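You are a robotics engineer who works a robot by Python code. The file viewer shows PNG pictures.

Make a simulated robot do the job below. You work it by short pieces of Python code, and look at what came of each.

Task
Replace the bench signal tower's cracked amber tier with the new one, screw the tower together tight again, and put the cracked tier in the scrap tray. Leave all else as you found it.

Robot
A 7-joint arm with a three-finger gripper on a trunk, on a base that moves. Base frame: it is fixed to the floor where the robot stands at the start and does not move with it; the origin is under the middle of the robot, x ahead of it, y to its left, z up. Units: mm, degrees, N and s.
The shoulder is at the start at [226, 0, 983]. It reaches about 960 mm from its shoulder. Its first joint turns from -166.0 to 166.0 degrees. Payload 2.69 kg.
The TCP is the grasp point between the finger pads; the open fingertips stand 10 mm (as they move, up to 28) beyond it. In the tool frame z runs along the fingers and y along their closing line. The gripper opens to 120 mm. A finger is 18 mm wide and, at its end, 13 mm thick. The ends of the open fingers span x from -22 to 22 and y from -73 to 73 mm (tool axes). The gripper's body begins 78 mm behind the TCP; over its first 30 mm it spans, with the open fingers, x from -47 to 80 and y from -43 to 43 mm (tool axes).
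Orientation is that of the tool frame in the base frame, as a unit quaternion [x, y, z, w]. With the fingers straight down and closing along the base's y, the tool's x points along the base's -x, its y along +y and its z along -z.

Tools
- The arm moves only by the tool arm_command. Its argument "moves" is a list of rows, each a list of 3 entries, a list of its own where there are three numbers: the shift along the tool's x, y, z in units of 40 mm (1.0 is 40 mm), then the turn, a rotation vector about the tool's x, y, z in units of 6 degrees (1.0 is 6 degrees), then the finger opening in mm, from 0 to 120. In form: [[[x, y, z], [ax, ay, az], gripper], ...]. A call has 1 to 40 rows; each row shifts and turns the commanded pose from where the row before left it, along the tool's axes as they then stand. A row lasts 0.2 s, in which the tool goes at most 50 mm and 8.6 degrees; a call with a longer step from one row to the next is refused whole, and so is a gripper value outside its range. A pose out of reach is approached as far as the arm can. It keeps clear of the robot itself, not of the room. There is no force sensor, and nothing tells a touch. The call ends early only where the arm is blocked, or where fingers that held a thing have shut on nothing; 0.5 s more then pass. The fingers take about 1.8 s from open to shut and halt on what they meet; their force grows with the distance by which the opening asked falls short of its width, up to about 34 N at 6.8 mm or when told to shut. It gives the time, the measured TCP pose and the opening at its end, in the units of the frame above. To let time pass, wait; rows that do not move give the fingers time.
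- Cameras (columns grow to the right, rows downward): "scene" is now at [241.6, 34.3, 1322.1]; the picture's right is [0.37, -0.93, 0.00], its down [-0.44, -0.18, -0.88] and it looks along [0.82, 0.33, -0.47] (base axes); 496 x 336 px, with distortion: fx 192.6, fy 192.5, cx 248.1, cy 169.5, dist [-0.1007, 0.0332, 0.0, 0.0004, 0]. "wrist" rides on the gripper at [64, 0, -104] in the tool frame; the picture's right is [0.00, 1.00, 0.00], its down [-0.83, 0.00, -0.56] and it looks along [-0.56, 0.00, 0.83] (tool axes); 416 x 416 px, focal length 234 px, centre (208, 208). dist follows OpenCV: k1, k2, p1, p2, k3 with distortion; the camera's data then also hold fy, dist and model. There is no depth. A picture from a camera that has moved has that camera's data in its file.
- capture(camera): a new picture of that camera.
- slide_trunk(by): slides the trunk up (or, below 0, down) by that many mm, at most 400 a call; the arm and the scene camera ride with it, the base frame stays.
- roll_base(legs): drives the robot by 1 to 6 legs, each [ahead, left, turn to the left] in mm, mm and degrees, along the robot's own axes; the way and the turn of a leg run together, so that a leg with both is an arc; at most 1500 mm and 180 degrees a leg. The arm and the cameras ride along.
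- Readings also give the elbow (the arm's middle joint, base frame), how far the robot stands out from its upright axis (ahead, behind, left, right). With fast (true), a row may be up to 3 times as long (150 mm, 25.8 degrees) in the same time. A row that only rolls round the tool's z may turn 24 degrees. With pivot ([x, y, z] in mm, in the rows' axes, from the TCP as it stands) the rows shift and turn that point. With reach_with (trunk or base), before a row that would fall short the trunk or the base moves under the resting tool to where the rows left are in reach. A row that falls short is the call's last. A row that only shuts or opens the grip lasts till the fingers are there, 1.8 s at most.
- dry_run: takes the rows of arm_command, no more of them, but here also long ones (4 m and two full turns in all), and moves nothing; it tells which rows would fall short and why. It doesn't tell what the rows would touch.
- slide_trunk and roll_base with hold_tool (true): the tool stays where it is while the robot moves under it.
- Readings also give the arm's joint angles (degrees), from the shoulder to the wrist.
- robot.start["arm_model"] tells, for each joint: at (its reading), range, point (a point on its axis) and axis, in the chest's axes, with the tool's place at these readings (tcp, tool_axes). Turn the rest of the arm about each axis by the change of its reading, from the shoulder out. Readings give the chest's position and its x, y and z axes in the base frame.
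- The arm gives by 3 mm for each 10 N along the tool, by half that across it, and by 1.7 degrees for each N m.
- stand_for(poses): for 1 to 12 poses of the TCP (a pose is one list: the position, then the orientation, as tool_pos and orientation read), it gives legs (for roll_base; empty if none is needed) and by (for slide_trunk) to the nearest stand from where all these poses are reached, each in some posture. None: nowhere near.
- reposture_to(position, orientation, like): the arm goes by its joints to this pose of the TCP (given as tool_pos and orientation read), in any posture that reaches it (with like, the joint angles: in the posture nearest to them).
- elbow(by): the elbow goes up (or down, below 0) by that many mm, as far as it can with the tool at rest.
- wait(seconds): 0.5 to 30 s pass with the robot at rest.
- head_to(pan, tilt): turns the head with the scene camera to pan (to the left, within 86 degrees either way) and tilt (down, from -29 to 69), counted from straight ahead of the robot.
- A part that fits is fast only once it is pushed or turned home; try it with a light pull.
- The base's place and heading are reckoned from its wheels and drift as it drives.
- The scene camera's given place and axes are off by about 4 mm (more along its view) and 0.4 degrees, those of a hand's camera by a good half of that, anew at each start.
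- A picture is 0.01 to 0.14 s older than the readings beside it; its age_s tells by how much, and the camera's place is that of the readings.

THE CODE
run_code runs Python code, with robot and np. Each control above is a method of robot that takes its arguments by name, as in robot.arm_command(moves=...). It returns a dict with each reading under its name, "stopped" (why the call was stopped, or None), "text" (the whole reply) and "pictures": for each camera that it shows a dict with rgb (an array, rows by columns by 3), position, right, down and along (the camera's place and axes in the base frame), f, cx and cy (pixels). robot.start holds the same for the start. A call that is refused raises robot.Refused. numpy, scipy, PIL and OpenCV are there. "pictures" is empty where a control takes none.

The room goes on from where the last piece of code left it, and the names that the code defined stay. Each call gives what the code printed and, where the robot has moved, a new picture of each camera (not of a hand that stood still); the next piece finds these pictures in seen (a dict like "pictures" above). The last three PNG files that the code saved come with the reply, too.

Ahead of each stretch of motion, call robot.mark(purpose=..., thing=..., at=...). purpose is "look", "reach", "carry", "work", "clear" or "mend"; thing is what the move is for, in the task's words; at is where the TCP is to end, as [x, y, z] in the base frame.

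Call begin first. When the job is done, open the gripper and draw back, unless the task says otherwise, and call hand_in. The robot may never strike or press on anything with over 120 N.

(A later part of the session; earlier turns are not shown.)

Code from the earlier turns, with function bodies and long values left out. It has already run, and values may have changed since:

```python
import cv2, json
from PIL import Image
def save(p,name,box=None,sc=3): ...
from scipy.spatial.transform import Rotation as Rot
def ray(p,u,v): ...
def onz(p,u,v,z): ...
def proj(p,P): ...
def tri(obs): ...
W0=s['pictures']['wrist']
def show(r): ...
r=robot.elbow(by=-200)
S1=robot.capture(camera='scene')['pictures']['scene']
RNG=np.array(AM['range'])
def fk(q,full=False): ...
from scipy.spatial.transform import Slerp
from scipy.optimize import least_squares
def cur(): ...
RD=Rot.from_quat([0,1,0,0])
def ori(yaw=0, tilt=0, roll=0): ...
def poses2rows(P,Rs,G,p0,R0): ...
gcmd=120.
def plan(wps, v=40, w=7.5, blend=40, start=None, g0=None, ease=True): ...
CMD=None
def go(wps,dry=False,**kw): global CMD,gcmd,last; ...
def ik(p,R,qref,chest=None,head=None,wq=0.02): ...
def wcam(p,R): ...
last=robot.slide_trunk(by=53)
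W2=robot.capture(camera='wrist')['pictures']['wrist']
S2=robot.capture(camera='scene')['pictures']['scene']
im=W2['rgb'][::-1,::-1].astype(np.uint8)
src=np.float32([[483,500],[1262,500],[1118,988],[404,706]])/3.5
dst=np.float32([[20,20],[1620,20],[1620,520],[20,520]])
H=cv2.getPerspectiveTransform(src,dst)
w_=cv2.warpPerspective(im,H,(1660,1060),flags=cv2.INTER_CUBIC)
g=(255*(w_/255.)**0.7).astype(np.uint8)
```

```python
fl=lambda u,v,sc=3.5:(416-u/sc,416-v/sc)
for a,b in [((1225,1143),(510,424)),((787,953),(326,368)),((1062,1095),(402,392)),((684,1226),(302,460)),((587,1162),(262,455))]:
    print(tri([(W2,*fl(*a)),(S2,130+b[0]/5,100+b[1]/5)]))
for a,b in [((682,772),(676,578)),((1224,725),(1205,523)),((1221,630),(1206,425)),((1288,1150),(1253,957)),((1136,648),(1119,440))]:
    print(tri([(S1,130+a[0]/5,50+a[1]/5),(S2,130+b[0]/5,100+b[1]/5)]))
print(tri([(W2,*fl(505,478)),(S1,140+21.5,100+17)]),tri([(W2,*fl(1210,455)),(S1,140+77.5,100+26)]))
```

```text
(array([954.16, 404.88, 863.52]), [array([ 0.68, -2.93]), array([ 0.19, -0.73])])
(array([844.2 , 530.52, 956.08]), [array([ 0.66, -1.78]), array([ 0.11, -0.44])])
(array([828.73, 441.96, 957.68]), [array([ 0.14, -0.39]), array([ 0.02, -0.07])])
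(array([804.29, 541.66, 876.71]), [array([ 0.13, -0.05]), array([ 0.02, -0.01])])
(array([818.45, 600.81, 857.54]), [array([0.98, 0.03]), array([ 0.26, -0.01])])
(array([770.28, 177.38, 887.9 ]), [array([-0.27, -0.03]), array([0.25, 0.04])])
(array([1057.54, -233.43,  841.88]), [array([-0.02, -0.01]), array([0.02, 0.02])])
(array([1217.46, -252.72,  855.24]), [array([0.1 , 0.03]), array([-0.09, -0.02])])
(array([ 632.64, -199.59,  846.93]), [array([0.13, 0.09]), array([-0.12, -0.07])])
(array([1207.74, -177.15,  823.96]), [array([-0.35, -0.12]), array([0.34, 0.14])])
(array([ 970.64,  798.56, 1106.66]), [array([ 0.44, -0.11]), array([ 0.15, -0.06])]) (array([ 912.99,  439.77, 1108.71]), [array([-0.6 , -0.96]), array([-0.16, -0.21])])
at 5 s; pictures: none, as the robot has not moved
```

```python
robot.mark(purpose="look",thing="signal tower and its screw",at=[760,175,1065])
go([([760,175,1065],ori(-25,25),120)])
def cap():
    return robot.capture(camera='wrist')['pictures']['wrist'],robot.capture(camera='scene')['pictures']['scene']
W3,S3=cap()
def gam(p,g=0.7): return (255*(np.asarray(p['rgb'])/255.)**g)
save(gam(W3),'a.png',sc=3)
```

```text
rows 10 err [-1.2 -1.2 -1.5] [ 0.08  0.38 -0.08]
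{'stopped': None, 'clock': 7.6, 'tool_pos': [758.8, 173.8, 1063.5], 'orientation': [0.212, 0.954, -0.047, 0.208], 'grip_width': 119.9, 'joint angles': [23.9, 109.2, -72.0, 92.3, -94.9, 108.7, -88.2], 'elbow': [547.9, -106.0, 1161.5], 'trunk travel left (down, up)': [-613.0, 0.0], 'robot x, y, heading': [-4.3, -1.9, 0.0], 'stands out': [812.0, 306.0, 306.0, 306.0], 'chest position': [125.2, 1.1, 1036.7], 'head pan, tilt': [21.9, 28.3]}
at 8 s; pictures: scene, wrist, a.png
```

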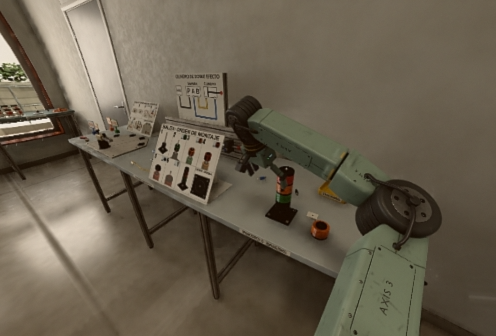

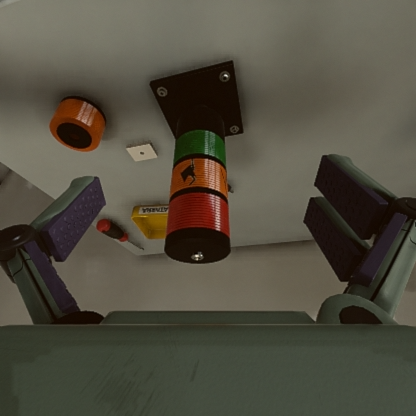

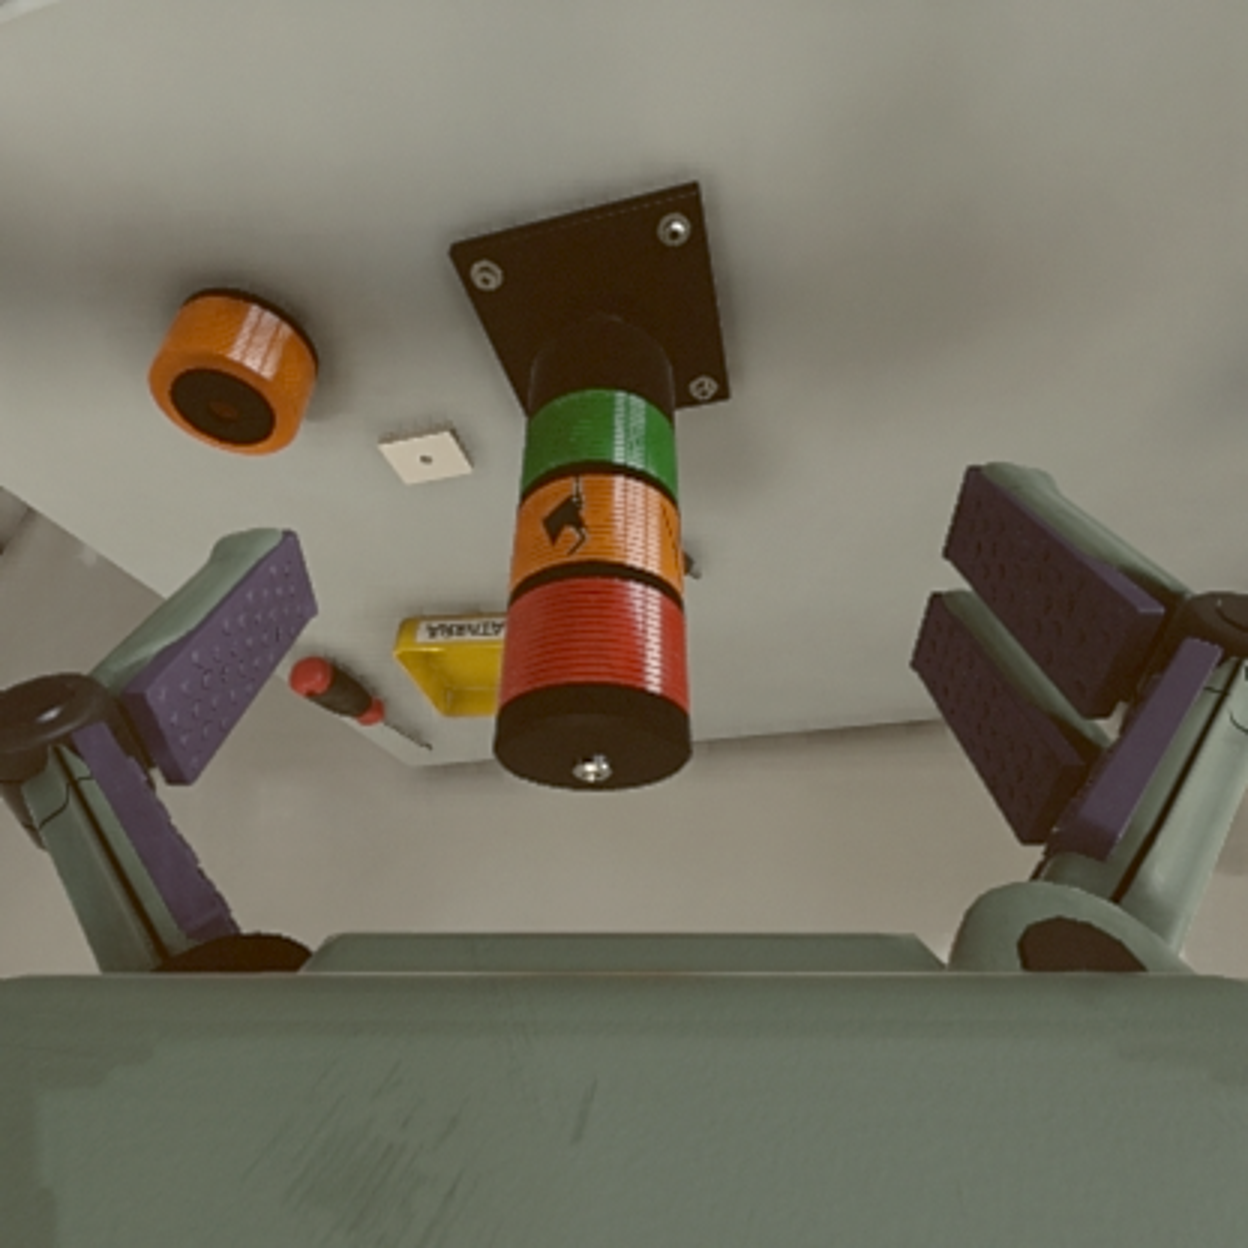

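```python
print('screw',tri([(W3,592/3,769/3),(S1,130+790/5,50+524/5)]))
print('bolt',tri([(W3,674/3,230/3),(S1,130+698/5,50+767/5)]),tri([(W3,486/3,276/3),(S1,130+792/5,50+801/5)]))
print('new',tri([(W3,224/3,407/3),(S1,130+971/5,50+818/5)]))
print('sq',tri([(W3,427/3,459/3),(S1,130+925/5,50+772/5)]))
print('sdtip',tri([(W3,431/3,747/3),(S1,130+1221/5,50+630/5)]),tri([(W3,312/3,677/3),(S1,130+1224/5,50+720/5)]))
save(gam(W3),'a.png',(160,220,240,280),14)
save(gam(W3),'b.png',(85,200,175,265),14)
save(gam(S3),'c.png',(220,90,380,260),6)
```

```text
screw (array([ 836.98,  129.73, 1061.93]), [array([-0.12, -0.63]), array([ 0.02, -0.15])])
bolt (array([809.36, 173.4 , 865.5 ]), [array([ 0.63, -1.26]), array([ 0.33, -0.16])]) (array([794.39,  98.9 , 867.05]), [array([ 0.28, -1.  ]), array([ 0.25, -0.18])])
new (array([781.83, -20.42, 898.55]), [array([ 0.06, -0.92]), array([ 0.22, -0.26])])
sq (array([867.63,  11.32, 864.32]), [array([ 0.08, -0.7 ]), array([ 0.18, -0.22])])
sdtip (array([1201.47, -247.59,  862.54]), [array([-0.  ,  0.11]), array([-0.01,  0.08])]) (array([1016.33, -218.61,  872.79]), [array([-0.05, -0.73]), array([ 0.15, -0.39])])
at 8 s; pictures: a.png, b.png, c.png
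```

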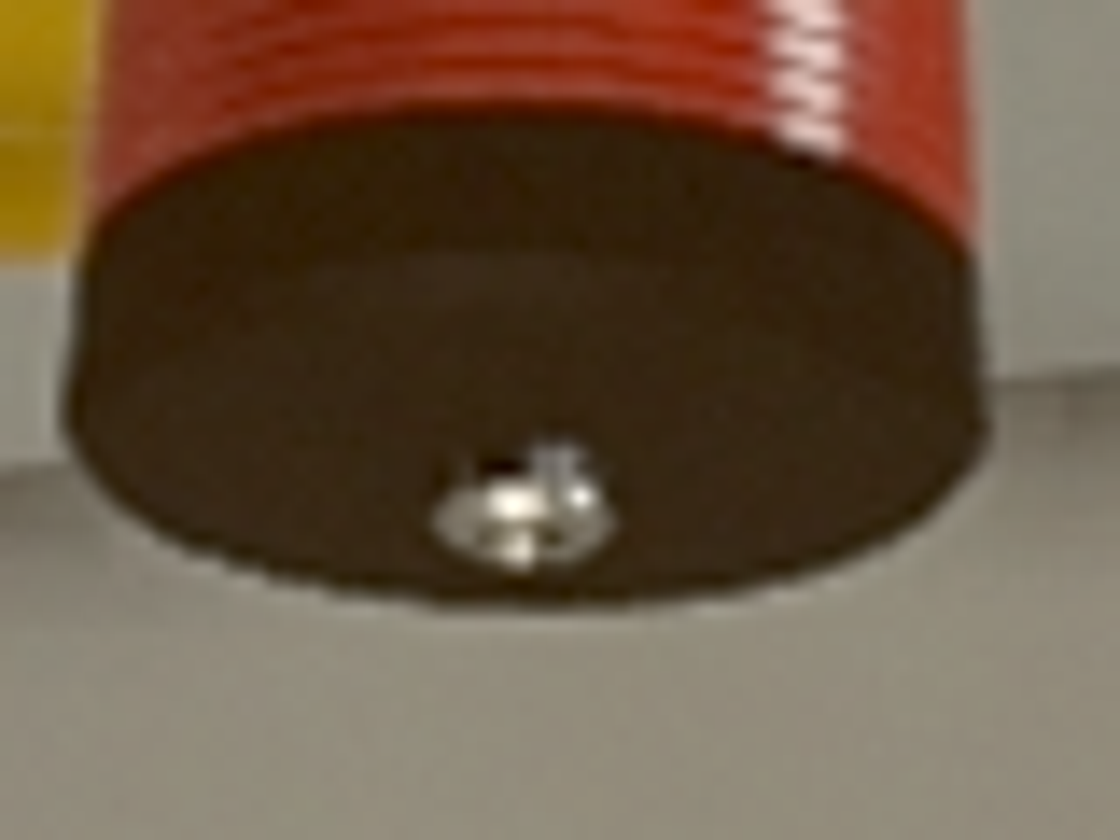

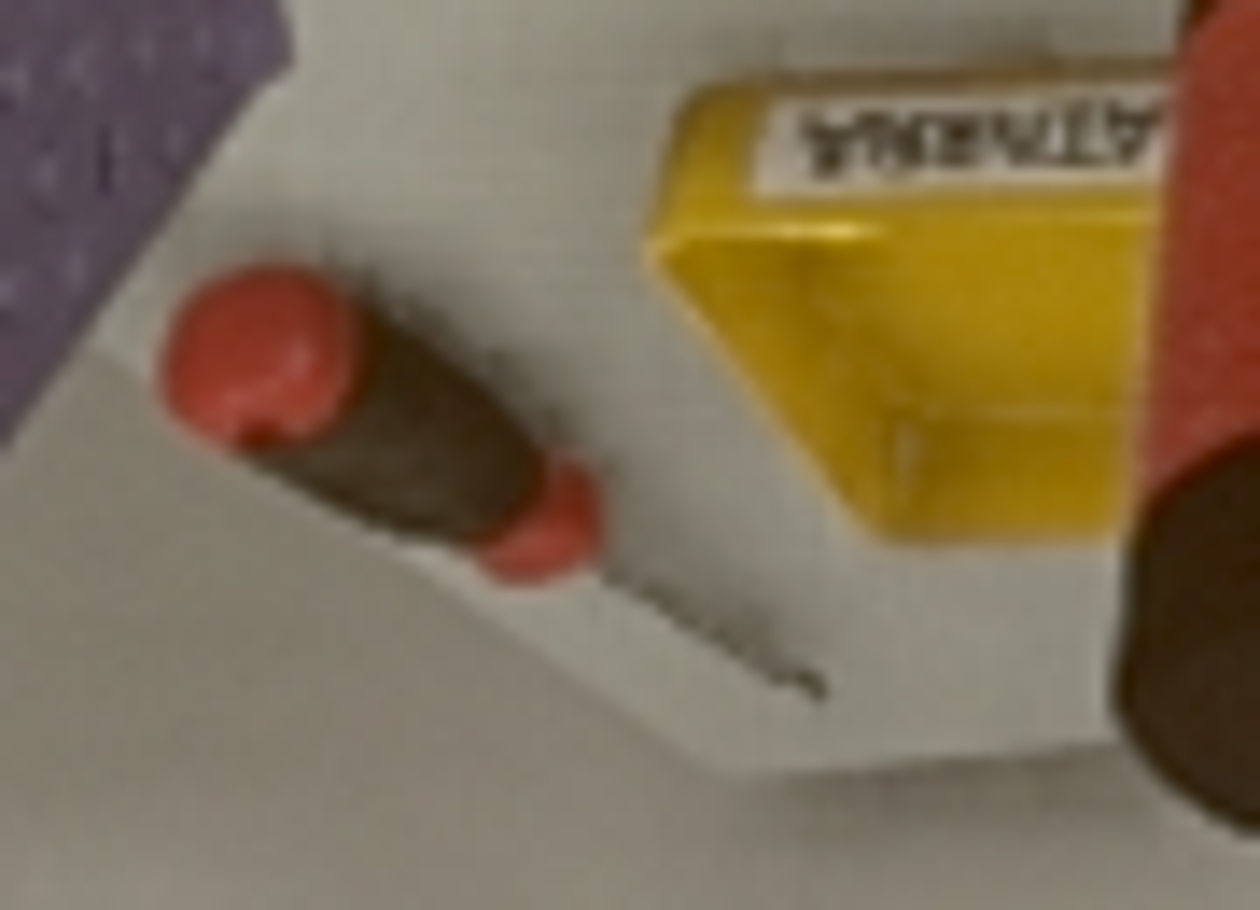

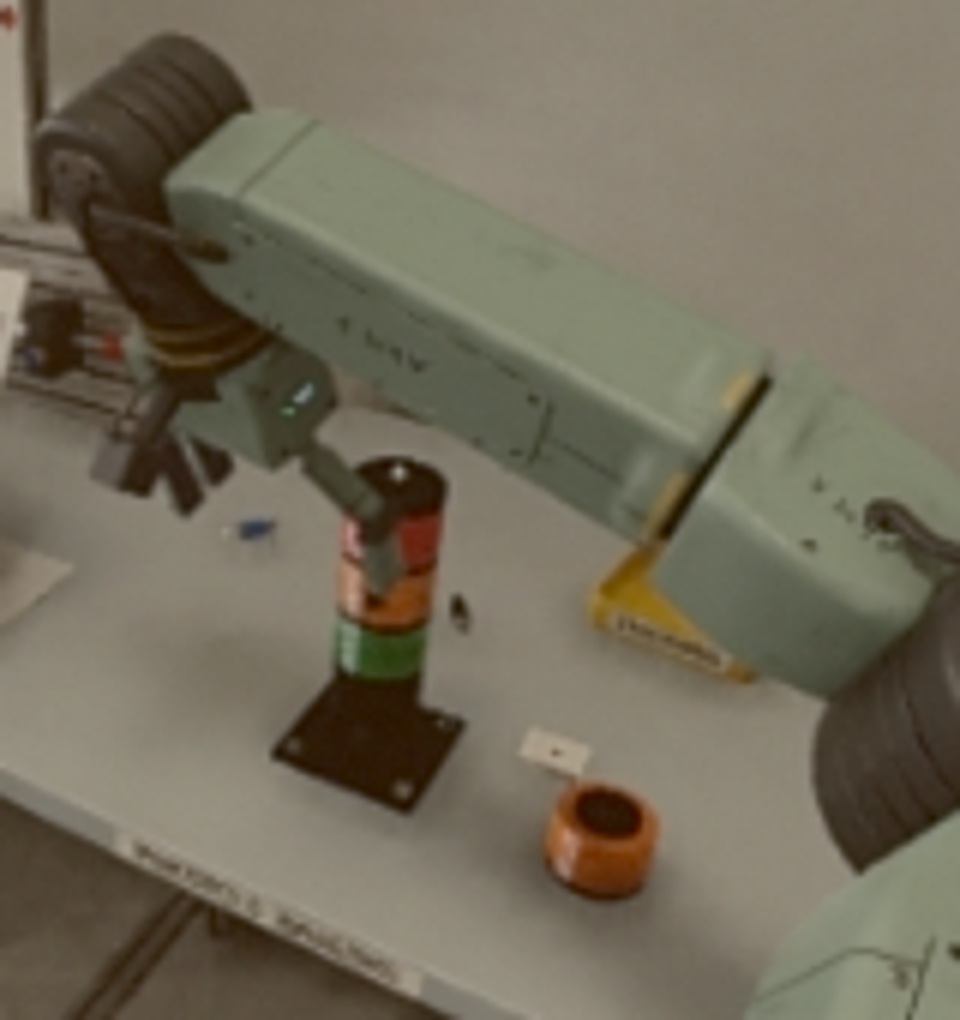

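```python
def feas(p,R,sh,head=0,margin=0):
    # analytic sweep over the elbow circle; returns feasible joint sets
    Rh=Rot.from_euler('z',-head,degrees=True)
    w=Rh.apply(np.array(p)-R.apply([0,0,235.4])-sh);Rt=(Rh*R).as_matrix();d=np.linalg.norm(w);Lk=361.7;off=5.61
    if d>2*Lk-1: return np.zeros((0,7))
    bend=2*np.degrees(np.arccos(d/2/Lk));n=w/d;a=np.array([0,0,1.])-n[2]*n;a/=np.linalg.norm(a);b=np.cross(n,a);rad=np.sqrt(Lk**2-d*d/4)
    out=[]
    for th in np.radians(np.arange(-180,180,2)):
        e_=a*np.cos(th)+b*np.sin(th);E=w/2+rad*e_
        y=np.cross(w-E,E);y/=np.linalg.norm(y)   # link y axis
        u=Rot.from_rotvec(y*np.radians(off)).apply(E/Lk)
        R3=np.stack([np.cross(y,-u),y,-u],1)
        q4=bend+2*off
        q2=np.degrees(np.arccos(-u[2]));q1=-np.degrees(np.arctan2(u[1],u[0]))
        R2=(Rot.from_euler('z',-q1,degrees=True)*Rot.from_euler('y',-q2,degrees=True)).as_matrix()
        M=R2.T@R3;q3=-np.degrees(np.arctan2(M[1,0],M[0,0]))
        R4=R3@Rot.from_euler('y',-q4,degrees=True).as_matrix()
        M=R4.T@Rt@np.diag([-1,1,-1.])
        e=-Rot.from_matrix(M).as_euler('ZYZ',degrees=True)
        for q5,q6,q7 in (e,(e[0]+180,-e[1],e[2]+180)):
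            q=(np.array([q1,q2,q3,q4,q5,q6,q7])+180)%360-180
            if np.all(q>RNG[:,0]+margin) and np.all(q<RNG[:,1]-margin): out.append(q)
    return np.array(out).reshape(-1,7)
p,R=cur();F=feas(p,R,np.array([225.2,1,1036.7]));print(len(F),F[np.argmin(np.abs(F-last['joint angles']).sum(1))],last['joint angles'])
import warnings;warnings.simplefilter('ignore')
for al in (28,35,45,60):
  for D in (380,450,520,600):
    ok=[]
    for ph in range(-180,180,10):
        F=feas([D,0,1060+128+6],ori(ph,al),np.array([0,0,1036.7]),margin=1)
        F=F[F[:,2]<0]
        if len(F): ok.append(ph)
    print(al,D,ok[:1],ok[-1:],len(ok))
```

```text
66 [ 23.95 109.03 -71.86  92.35 -95.1  108.83 -88.37] [23.9, 109.2, -72.0, 92.3, -94.9, 108.7, -88.2]
28 380 [-30] [130] 17
28 450 [-30] [120] 16
28 520 [-40] [110] 16
28 600 [-50] [90] 15
35 380 [-30] [130] 17
35 450 [-30] [120] 16
35 520 [-40] [110] 16
35 600 [-50] [90] 15
45 380 [-30] [130] 17
45 450 [-30] [120] 16
45 520 [-40] [110] 16
45 600 [-50] [90] 15
60 380 [-20] [130] 16
60 450 [-30] [120] 16
60 520 [-40] [110] 16
60 600 [-50] [100] 16
at 8 s; pictures: none, as the robot has not moved
```

```python
robot.mark(purpose="reach",thing="signal tower",at=[759,174,1064])
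last=robot.roll_base(legs=[[170,0,0]],hold_tool=True);show(last)
VW=[]
def snap(tag):
    w,sc=cap();p,R=cur();w['tp']=p;w['tR']=R;w['tag']=tag;w['scene']=sc;VW.append(w);return w,sc
W4,S4=snap('side')
save(gam(W4),'a.png',sc=3)
for w in (W4,):
    R=w['tR'];print(R.inv().apply(w['position']-w['tp']),R.inv().apply(w['along']),R.inv().apply(w['right']))
```

```text
{'stopped': None, 'clock': 11.6, 'tool_pos': [760.3, 174.4, 1063.1], 'orientation': [0.212, 0.953, -0.048, 0.21], 'grip_width': 119.9, 'joint angles': [29.0, 111.4, -61.3, 119.5, -79.1, 115.2, -62.7], 'elbow': [699.6, -130.3, 1182.1], 'trunk travel left (down, up)': [-613.0, 0.0], 'robot x, y, heading': [171.7, 2.1, 0.2], 'stands out': [642.0, 306.0, 306.0, 306.0], 'chest position': [295.2, 0.3, 1035.9], 'head pan, tilt': [21.9, 28.3]}
[  64.7    -2.   -103.87] [-0.56  0.    0.83] [ 0.  1. -0.]
at 12 s; pictures: scene, wrist, a.png
```

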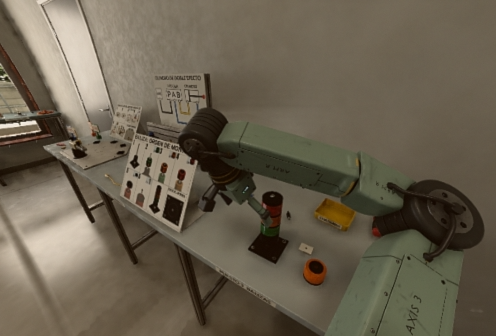

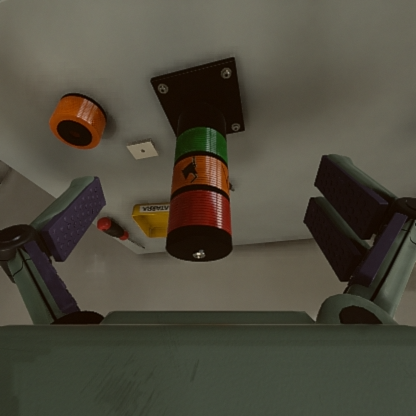

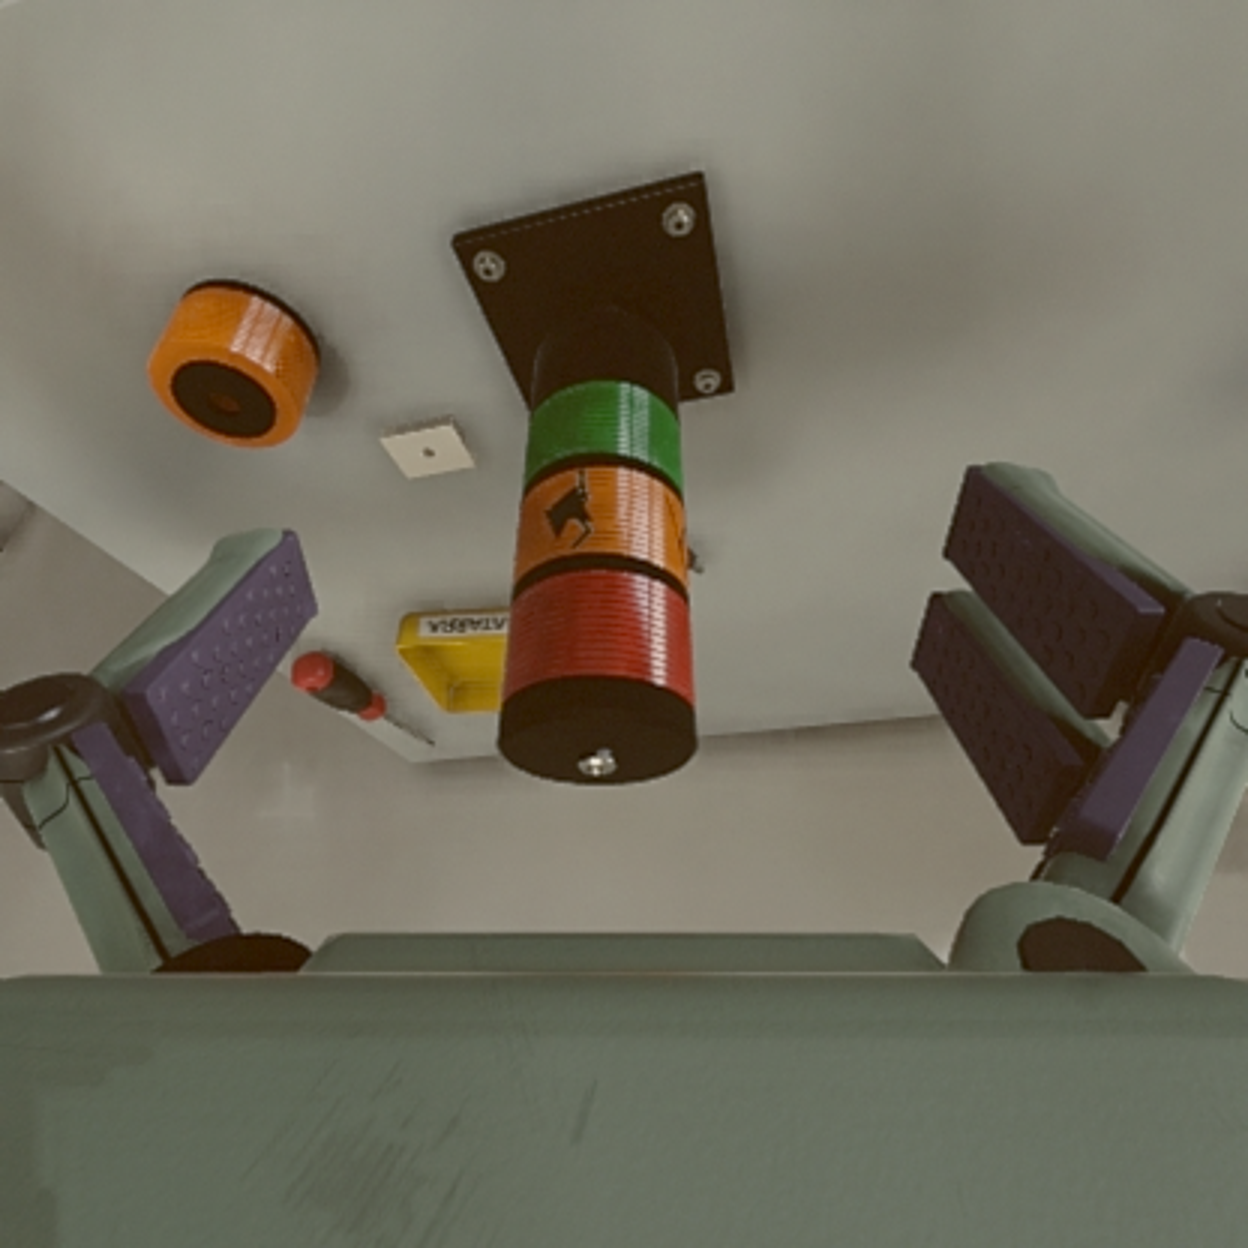

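```python
robot.mark(purpose="look",thing="screw of the signal tower",at=[838,122,1095])
go([([790,150,1095],ori(-35,12),120),([838,122,1095],ori(-50,0),120)],dry=True)
go([([790,150,1095],ori(-35,12),120),([838,122,1095],ori(-50,0),120)])
W5,S5=snap('top1')
save(gam(W5),'a.png',sc=3)
for w in VW:
    R=w['tR'];print(R.inv().apply(w['position']-w['tp']),R.inv().apply(w['along'])*100,R.inv().apply(w['right'])*100)
c=robot.capture(camera='wrist');print(c['text'],c['pictures']['wrist']['position'],W5['position'])
```

```text
6 every row is in reach
rows 6 err [-2.  -1.7  0.7] [0.15 0.31 0.35]
{'stopped': None, 'clock': 13.2, 'tool_pos': [836.0, 120.3, 1095.7], 'orientation': [0.42, 0.908, 0.0, -0.003], 'grip_width': 119.9, 'joint angles': [36.5, 112.1, -65.0, 93.5, -64.3, 111.5, -63.4], 'elbow': [680.9, -171.2, 1183.7], 'trunk travel left (down, up)': [-613.0, 0.0], 'robot x, y, heading': [171.8, 2.1, 0.2], 'stands out': [741.0, 306.0, 306.0, 306.0], 'chest position': [296.6, 0.9, 1037.0], 'head pan, tilt': [21.9, 28.3]}
[  64.7    -2.   -103.87] [-55.75   0.31  83.02] [  0.46 100.01  -0.07]
[  64.64    1.55 -105.05] [-55.73   0.22  83.03] [  0.34 100.    -0.04]
taken [ 795.9  170.3 1201.1] [ 795.9  170.3 1201.1]
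at 13 s; pictures: scene, wrist, a.png
```

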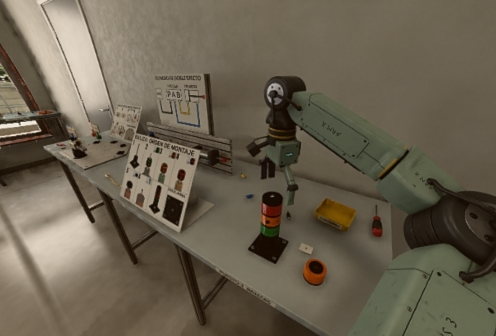

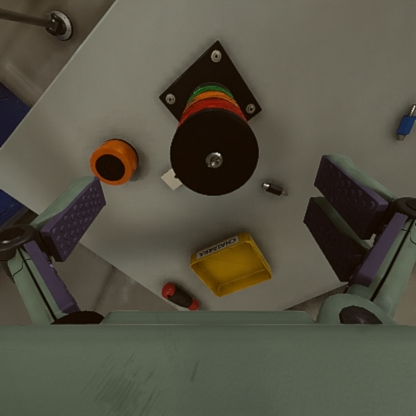

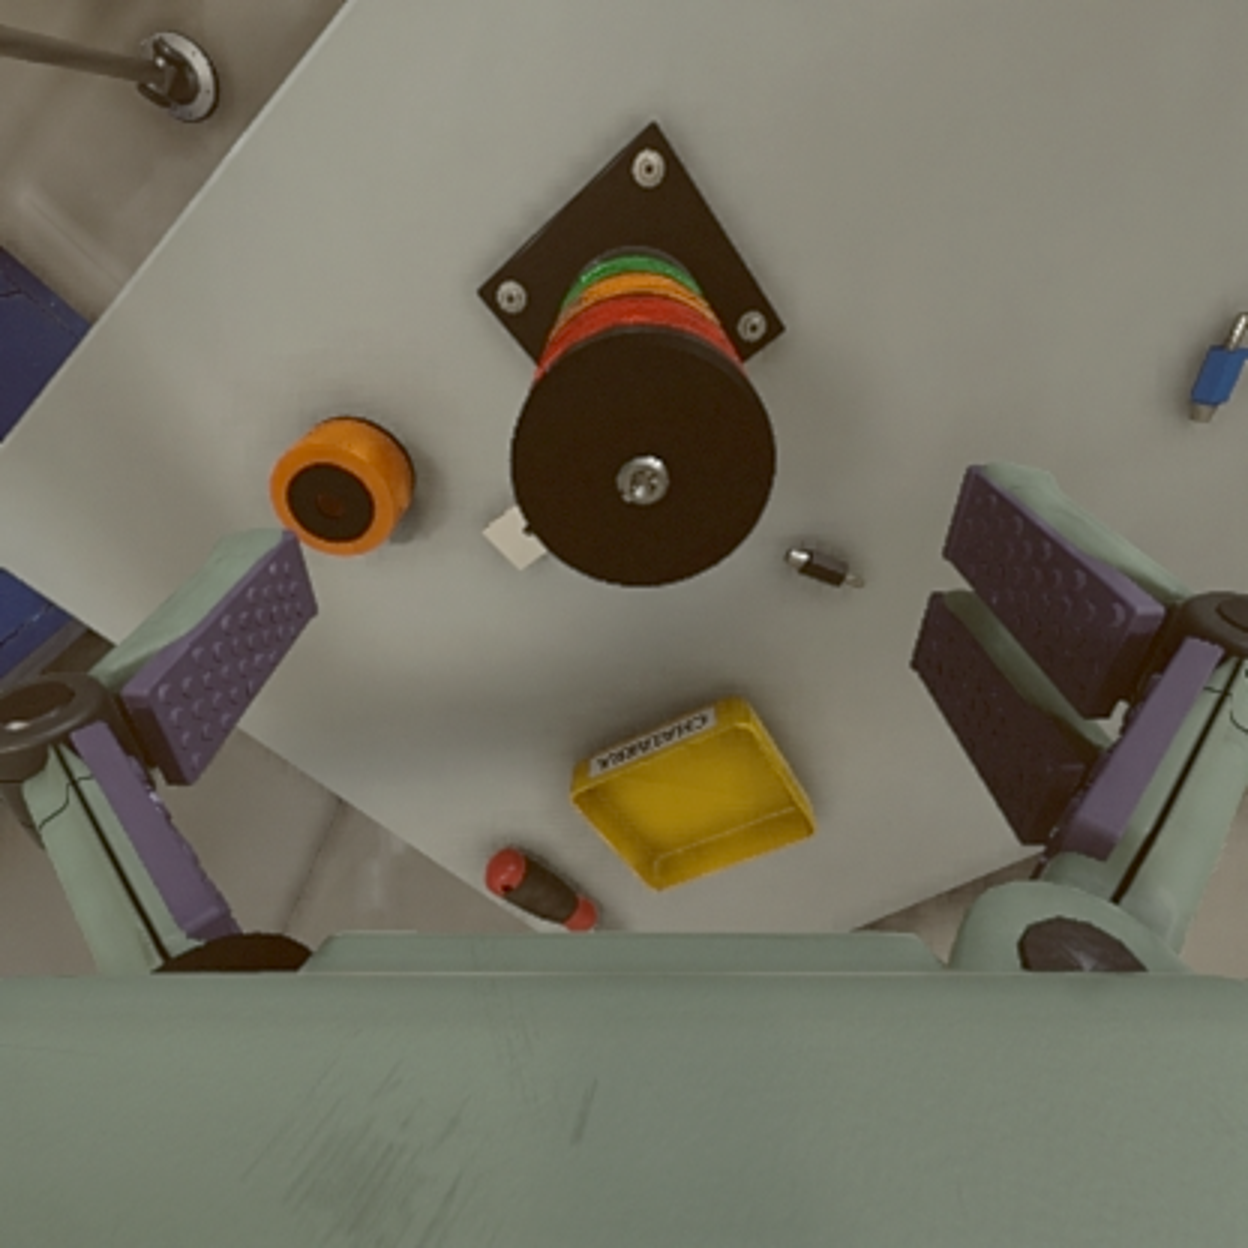

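```python
def cam2tcp(w):
    Rc=np.stack([w['right'],w['down'],w['along']],1)
    Ct=np.stack([[0,1,0],[-.8304,0,-.5572],[-.5572,0,.8304]],1)
    R=Rot.from_matrix(Rc@Ct.T);return w['position']-R.apply([64,0,-104]),R
for w in (W0,W2,W3,W4,W5): print(cam2tcp(w)[0])
print(fk(last['joint angles'])[0]+last['chest position'])
print('screw',tri([(W4,597/3,764/3),(W5,643/3,481/3)]))
for a,b in [((679,219),(649,168)),((489,266),(511,297)),((708,381),(752,326))]:
    print(tri([(W4,a[0]/3,a[1]/3),(W5,b[0]/3,b[1]/3)]))
def avg(n=12,cam='wrist'):
    ps=[robot.capture(camera=cam)['pictures'][cam] for i in range(n)]
    p=dict(ps[0]);p['rgb']=np.mean([q['rgb'].astype(float) for q in ps],0);return p
A=avg()
save(gam(W5),'a.png',(194,140,234,180),24)
save(gam(A),'b.png',(194,140,234,180),24)
```

```text
[ 314.3   422.34 1000.5 ]
[ 739.21  479.03 1061.48]
[ 760.34  175.29 1063.38]
[ 759.1   173.16 1062.72]
[ 836.98  121.94 1096.76]
[ 836.94  122.57 1097.33]
screw (array([ 835.49,  129.54, 1061.28]), [array([0.16, 0.  ]), array([-0.2,  0.1])])
(array([804.98, 173.57, 869.37]), [array([ 0.2 , -0.01]), array([-0.15,  0.09])])
(array([790.78,  99.9 , 869.64]), [array([0.05, 0.01]), array([-0.05,  0.02])])
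(array([878.44, 159.41, 869.76]), [array([0.17, 0.01]), array([-0.14,  0.07])])
at 13 s; pictures: a.png, b.png
```

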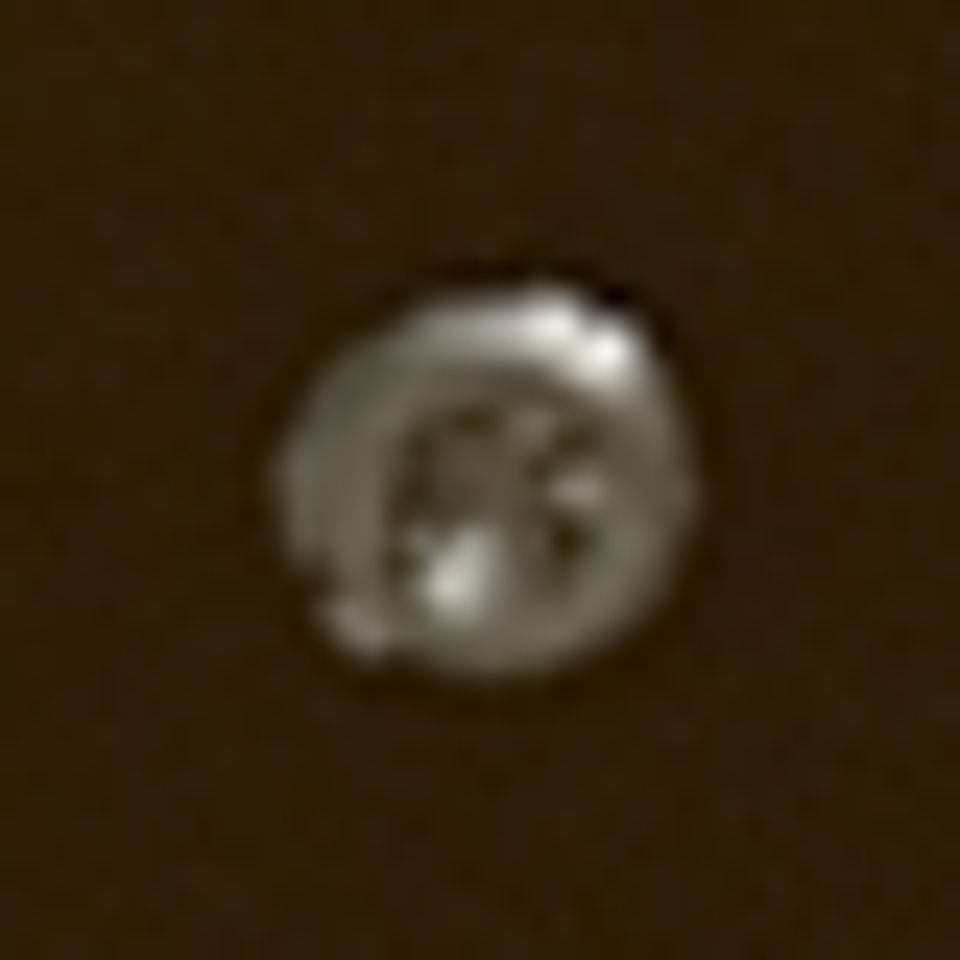

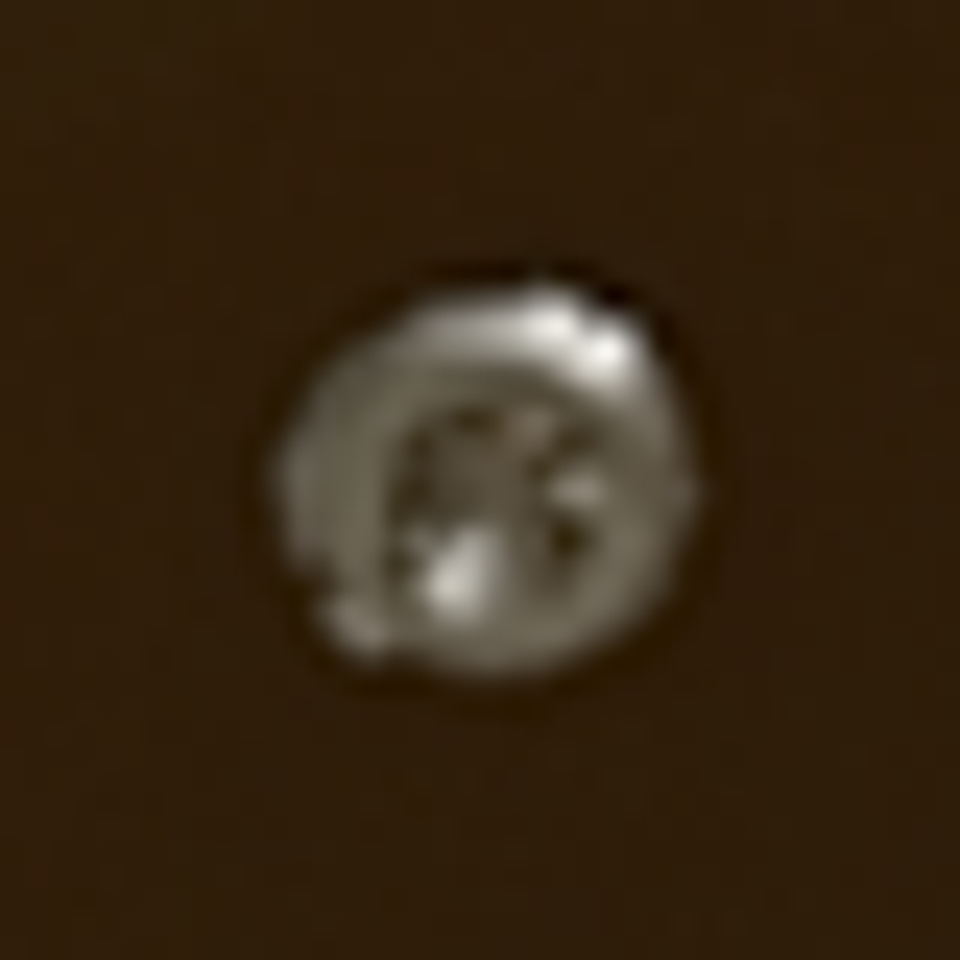

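```python
# keep the commanded chain: rows are relative, readings are noisy
CMD=(np.array([836.7,121.5,1096.2]),CMD[1])
LOG=[]
def go(wps,dry=False,quiet=False,**kw):
    global last,gcmd,CMD
    kw.setdefault('start',CMD)
    rows,P,RR,G=plan(wps,**kw)
    if dry:
        print(len(rows),robot.dry_run(moves=rows[:40])['text']);return
    return run(rows,P,RR,G,quiet)
def run(rows,P,RR,G,quiet=False):
    global last,gcmd,CMD
    for i in range(0,len(rows),40):
        last=robot.arm_command(moves=rows[i:i+40])
        if last['stopped']:print('STOPPED',last['text']);break
    gcmd=G[-1];CMD=(P[-1],RR[-1])
    p,R=cur();LOG.append((CMD,p,R,last['joint angles'],last['chest position']))
    print('rows',len(rows),'cmd',P[-1],'err',p-P[-1],np.degrees((R*RR[-1].inv()).as_rotvec()),'grip',last['grip_width'],'q',last['joint angles'],'t',last['clock'])
    if not quiet: print('  elbow',last['elbow'],'chest',last['chest position'])
    if last['stopped']: raise RuntimeError('stopped')
    return last
def snap(tag,n=4):
    w=avg(n);sc=avg(n,'scene');p,R=cur();w['tp']=p;w['tR']=R;w['tag']=tag;w['scene']=sc;w['cmd']=CMD;w['q']=last['joint angles'];VW.append(w)
    a,B=cam2tcp(w);print(tag,'cam-cmd',a-CMD[0],np.degrees((B*CMD[1].inv()).as_rotvec()));return w,sc
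W5['cmd']=CMD
robot.mark(purpose="look",thing="screw of the signal tower",at=[843,72,1028])
go([([843,72,1028],ori(-90,0),120)])
W6,S6=snap('top2')
save(gam(W6),'a.png',sc=3)
def zoom(w,P,name,h=24,sc=20,g=0.7):
    u,v=proj(w,P)[0] if len(P)==3 else P
    b=(int(u)-h,int(v)-h,int(u)+h,int(v)+h);b=(max(b[0],0),max(b[1],0),b[2],b[3]);save(gam(w,g),name,b,sc);print(name,'box',b,'sc',sc,'uv',u,v);return b
zoom(W6,[835.5,129.5,1061],'b.png',30,16)
```

```text
rows 7 cmd [ 843.   72. 1028.] err [ 0.7 -1.9 -1.9] [-0.    0.16  0.08] grip 119.9 q [46.8, 110.5, -72.0, 102.3, -65.5, 102.1, -28.7] t 15.0
  elbow [648.4, -220.2, 1176.0] chest [296.6, 1.0, 1037.0]
top2 cam-cmd [ 0.71 -0.53 -2.18] [-0.02  0.23  0.38]
b.png box (147, 48, 207, 108) sc 16 uv 177.14592198863076 78.49468504874719
at 15 s; pictures: scene, wrist, a.png, b.png
```

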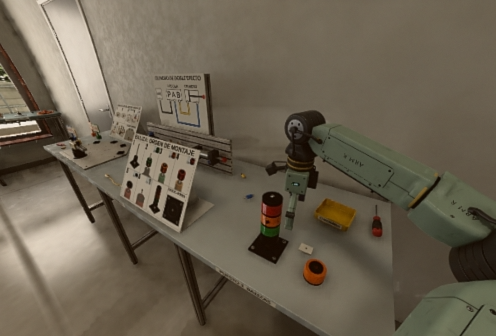

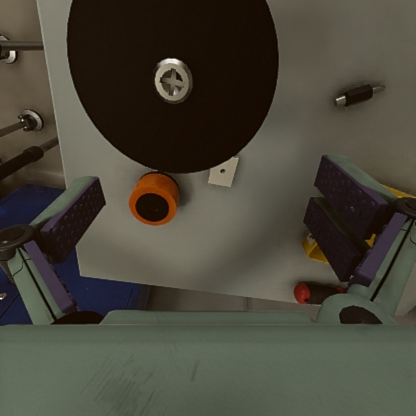

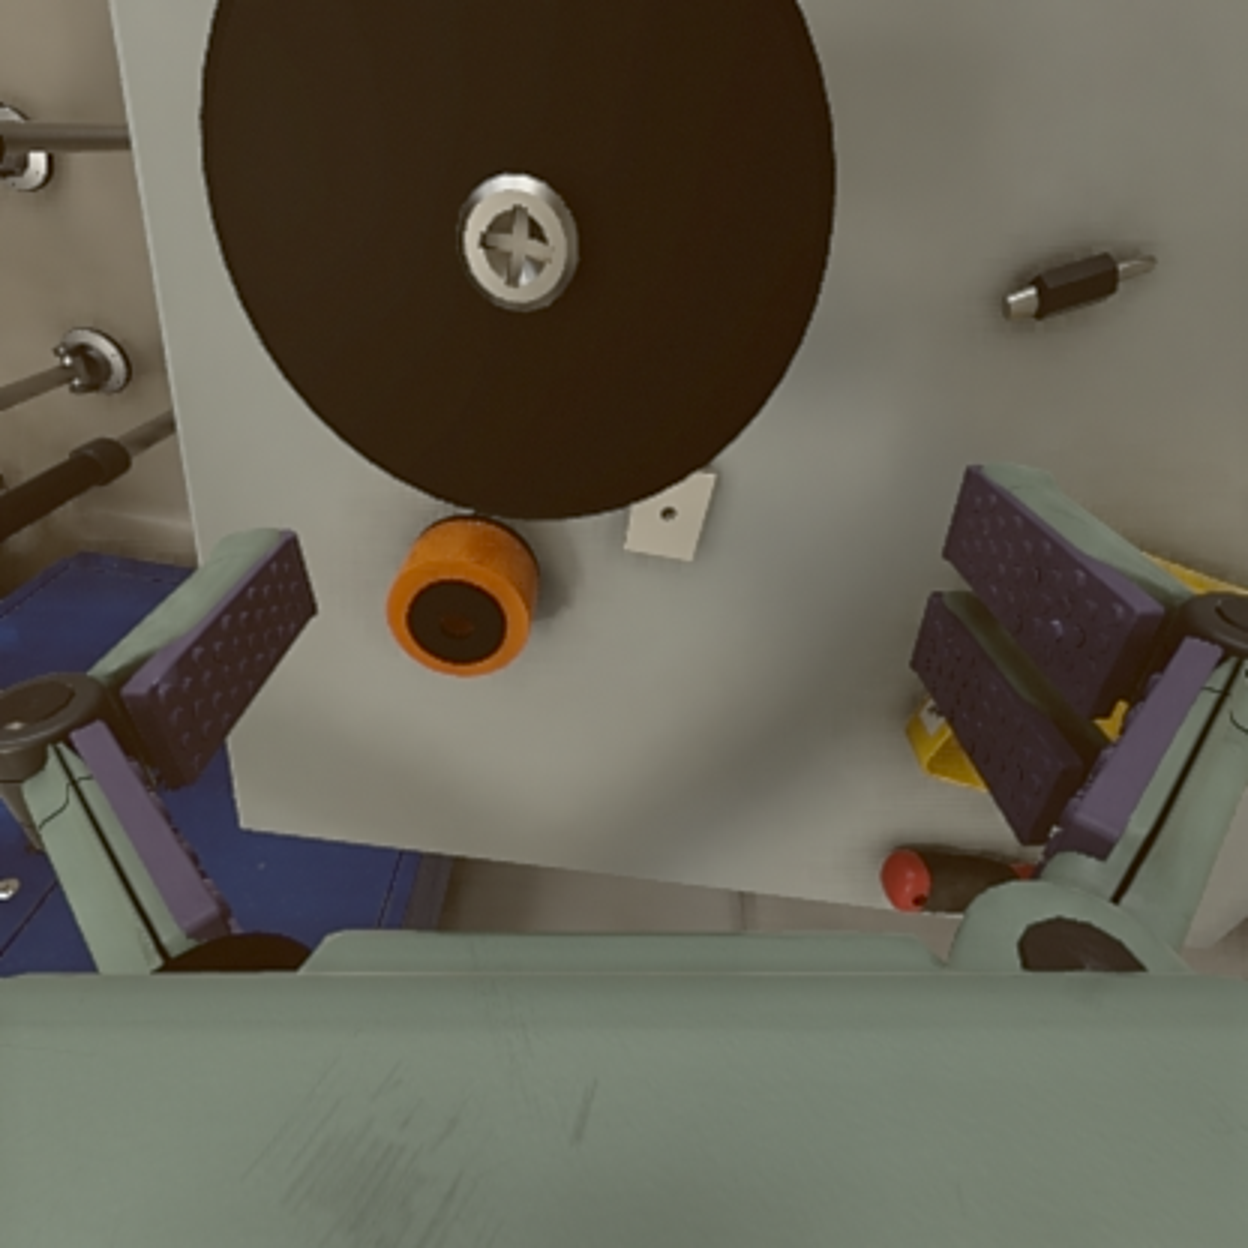

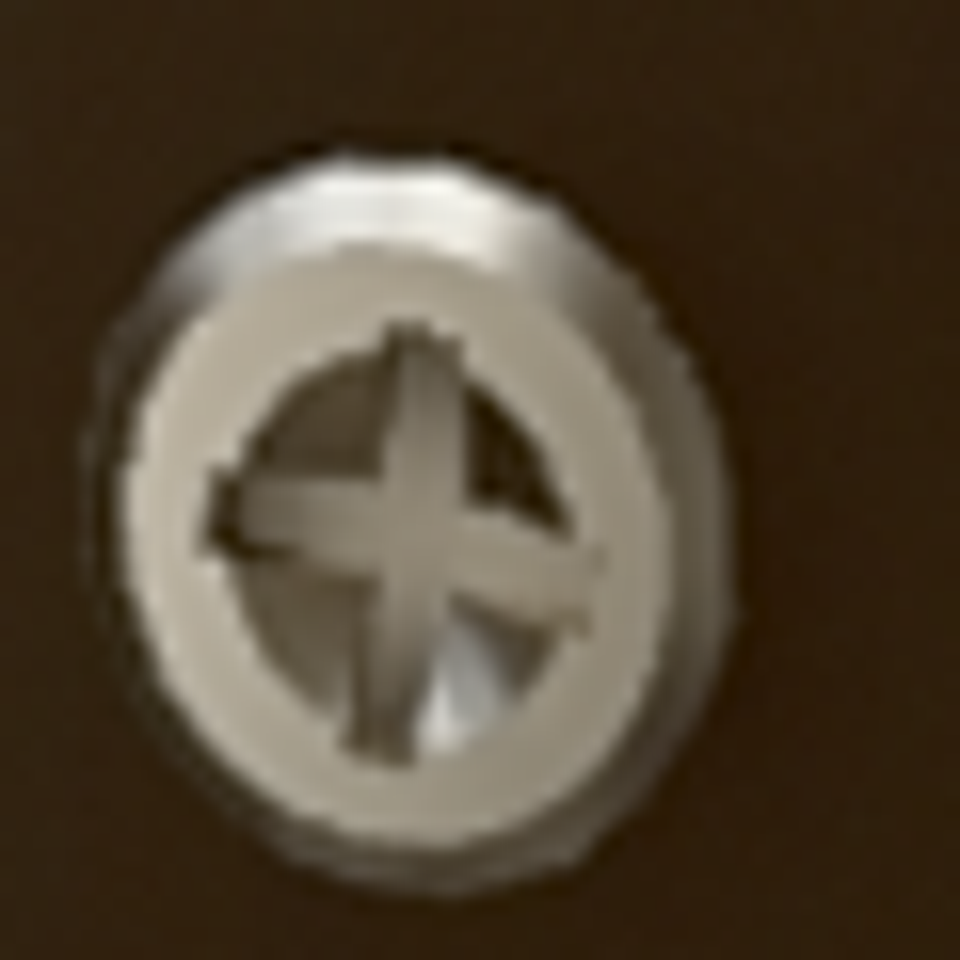

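```python
robot.mark(purpose="look",thing="screwdriver",at=[843,72,1028])
last=robot.head_to(pan=-20,tilt=35);show(last)
S7=avg(4,'scene');save(gam(S7),'a.png',sc=3)
print('screw',tri([(W4,597/3,764/3),(W5,194+490/24,140+505/24),(W6,147+398/16,48+548/16)]))
pts=[onz(W6,147+u/16,48+v/16,1061) for u,v in [(423,332),(378,757),(208,510),(595,592)]]
print(np.array(pts),[np.degrees(np.arctan2(*(pts[i]-pts[j])[1::-1])) for i,j in [(0,1),(3,2)]])
print(tri([(W5,195/3,75/3),(W6,100/3,358/3)]))
```

```text
{'stopped': None, 'clock': 16.5, 'tool_pos': [843.7, 70.2, 1026.4], 'orientation': [0.706, 0.708, -0.001, -0.001], 'grip_width': 119.9, 'joint angles': [46.8, 110.5, -72.0, 102.3, -65.5, 102.2, -28.9], 'elbow': [648.9, -220.2, 1172.8], 'trunk travel left (down, up)': [-613.0, 0.0], 'robot x, y, heading': [171.8, 2.1, 0.2], 'stands out': [755.0, 306.0, 306.0, 306.0], 'chest position': [296.6, 0.9, 1037.0], 'head pan, tilt': [-20.0, 35.1]}
screw (array([ 834.98,  129.29, 1061.77]), [array([-0.38,  0.41]), array([-1.13, -0.53]), array([ 2.94, -2.56])])
[[ 834.7   131.66 1061.  ]
 [ 833.49  125.53 1061.  ]
 [ 831.03  129.16 1061.  ]
 [ 837.24  128.02 1061.  ]] [np.float64(78.77848679941029), np.float64(-10.385693081670144)]
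(array([653.61,  77.95, 864.07]), [array([-2.9,  4.3]), array([-0.94, -5.74])])
at 16 s; pictures: scene, wrist, a.png
```

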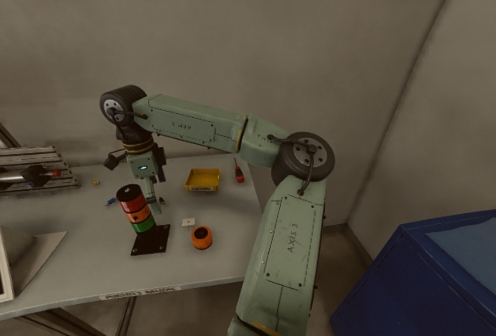

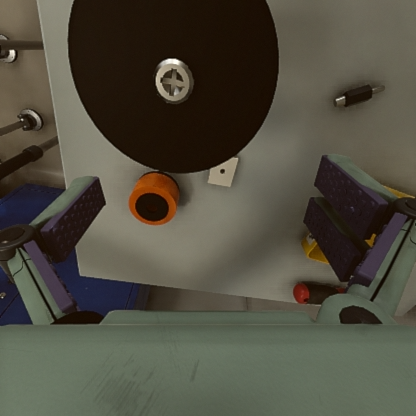

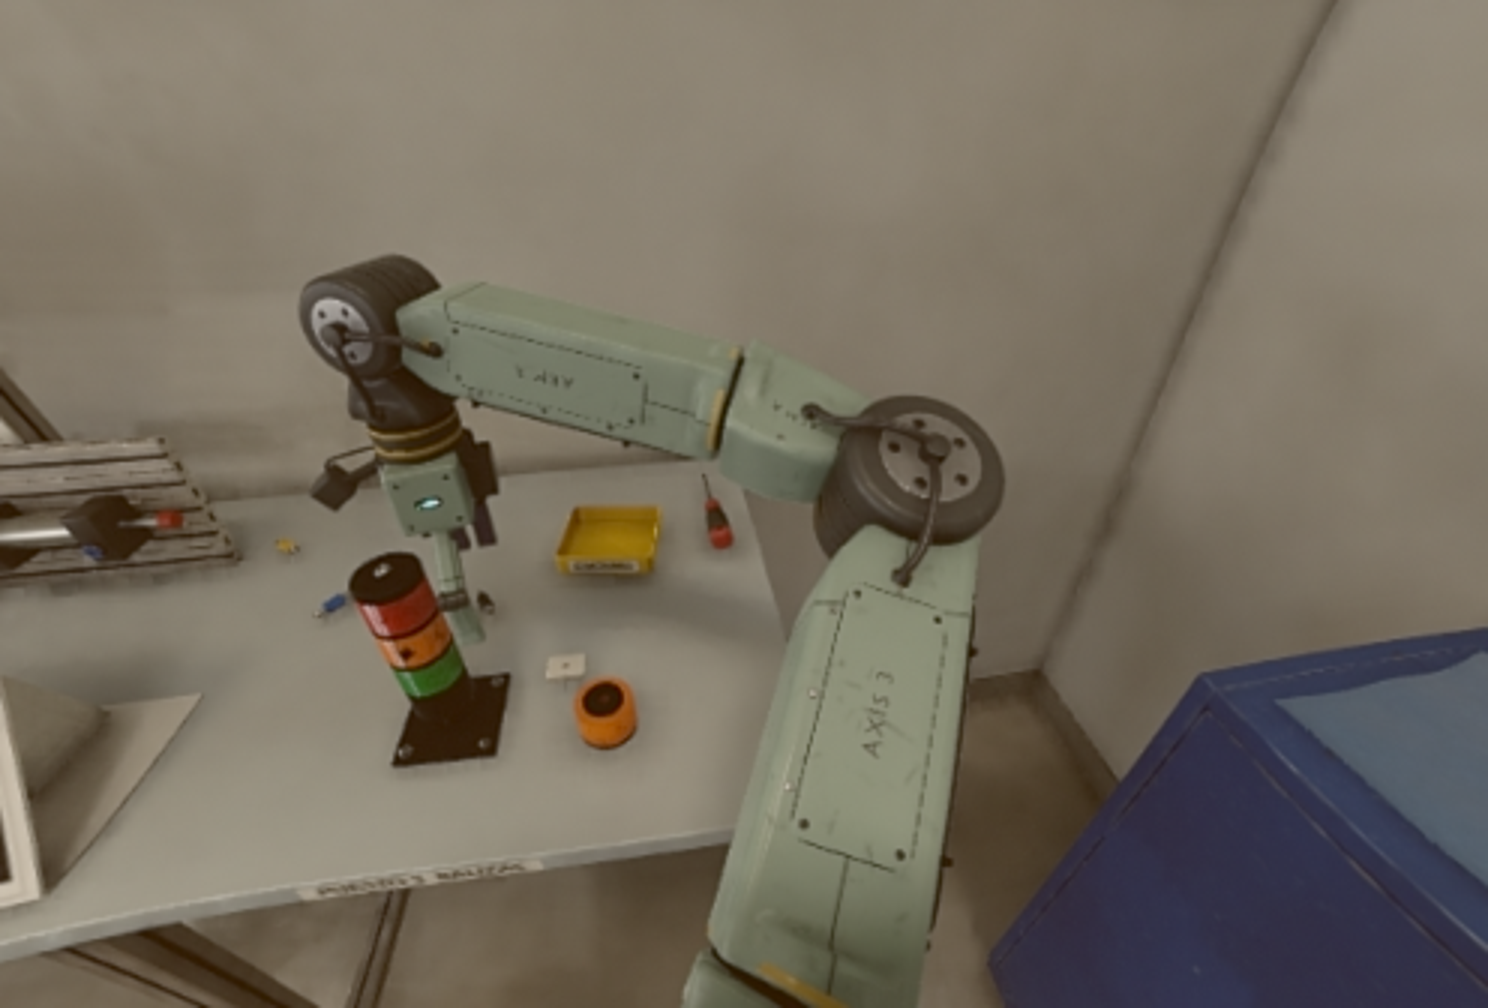

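```python
robot.mark(purpose="reach",thing="screwdriver",at=[1060,-226,893])
go([([880,0,1025],ori(-78,4),110),([1040,-170,975],ori(-25,17),70)])
W8,S8=snap('sd1')
save(gam(W8),'a.png',sc=3)
```

```text
rows 11 cmd [1040. -170.  975.] err [ 0.6  2.5 -2.1] [0.01 0.04 0.02] grip 70.1 q [50.7, 101.6, -80.2, 72.8, -94.2, 91.4, -132.5] t 19.2
  elbow [645.5, -251.2, 1116.1] chest [296.6, 1.0, 1037.0]
sd1 cam-cmd [ 1.99  2.49 -2.48] [0.05 0.28 0.23]
at 19 s; pictures: scene, wrist, a.png
```

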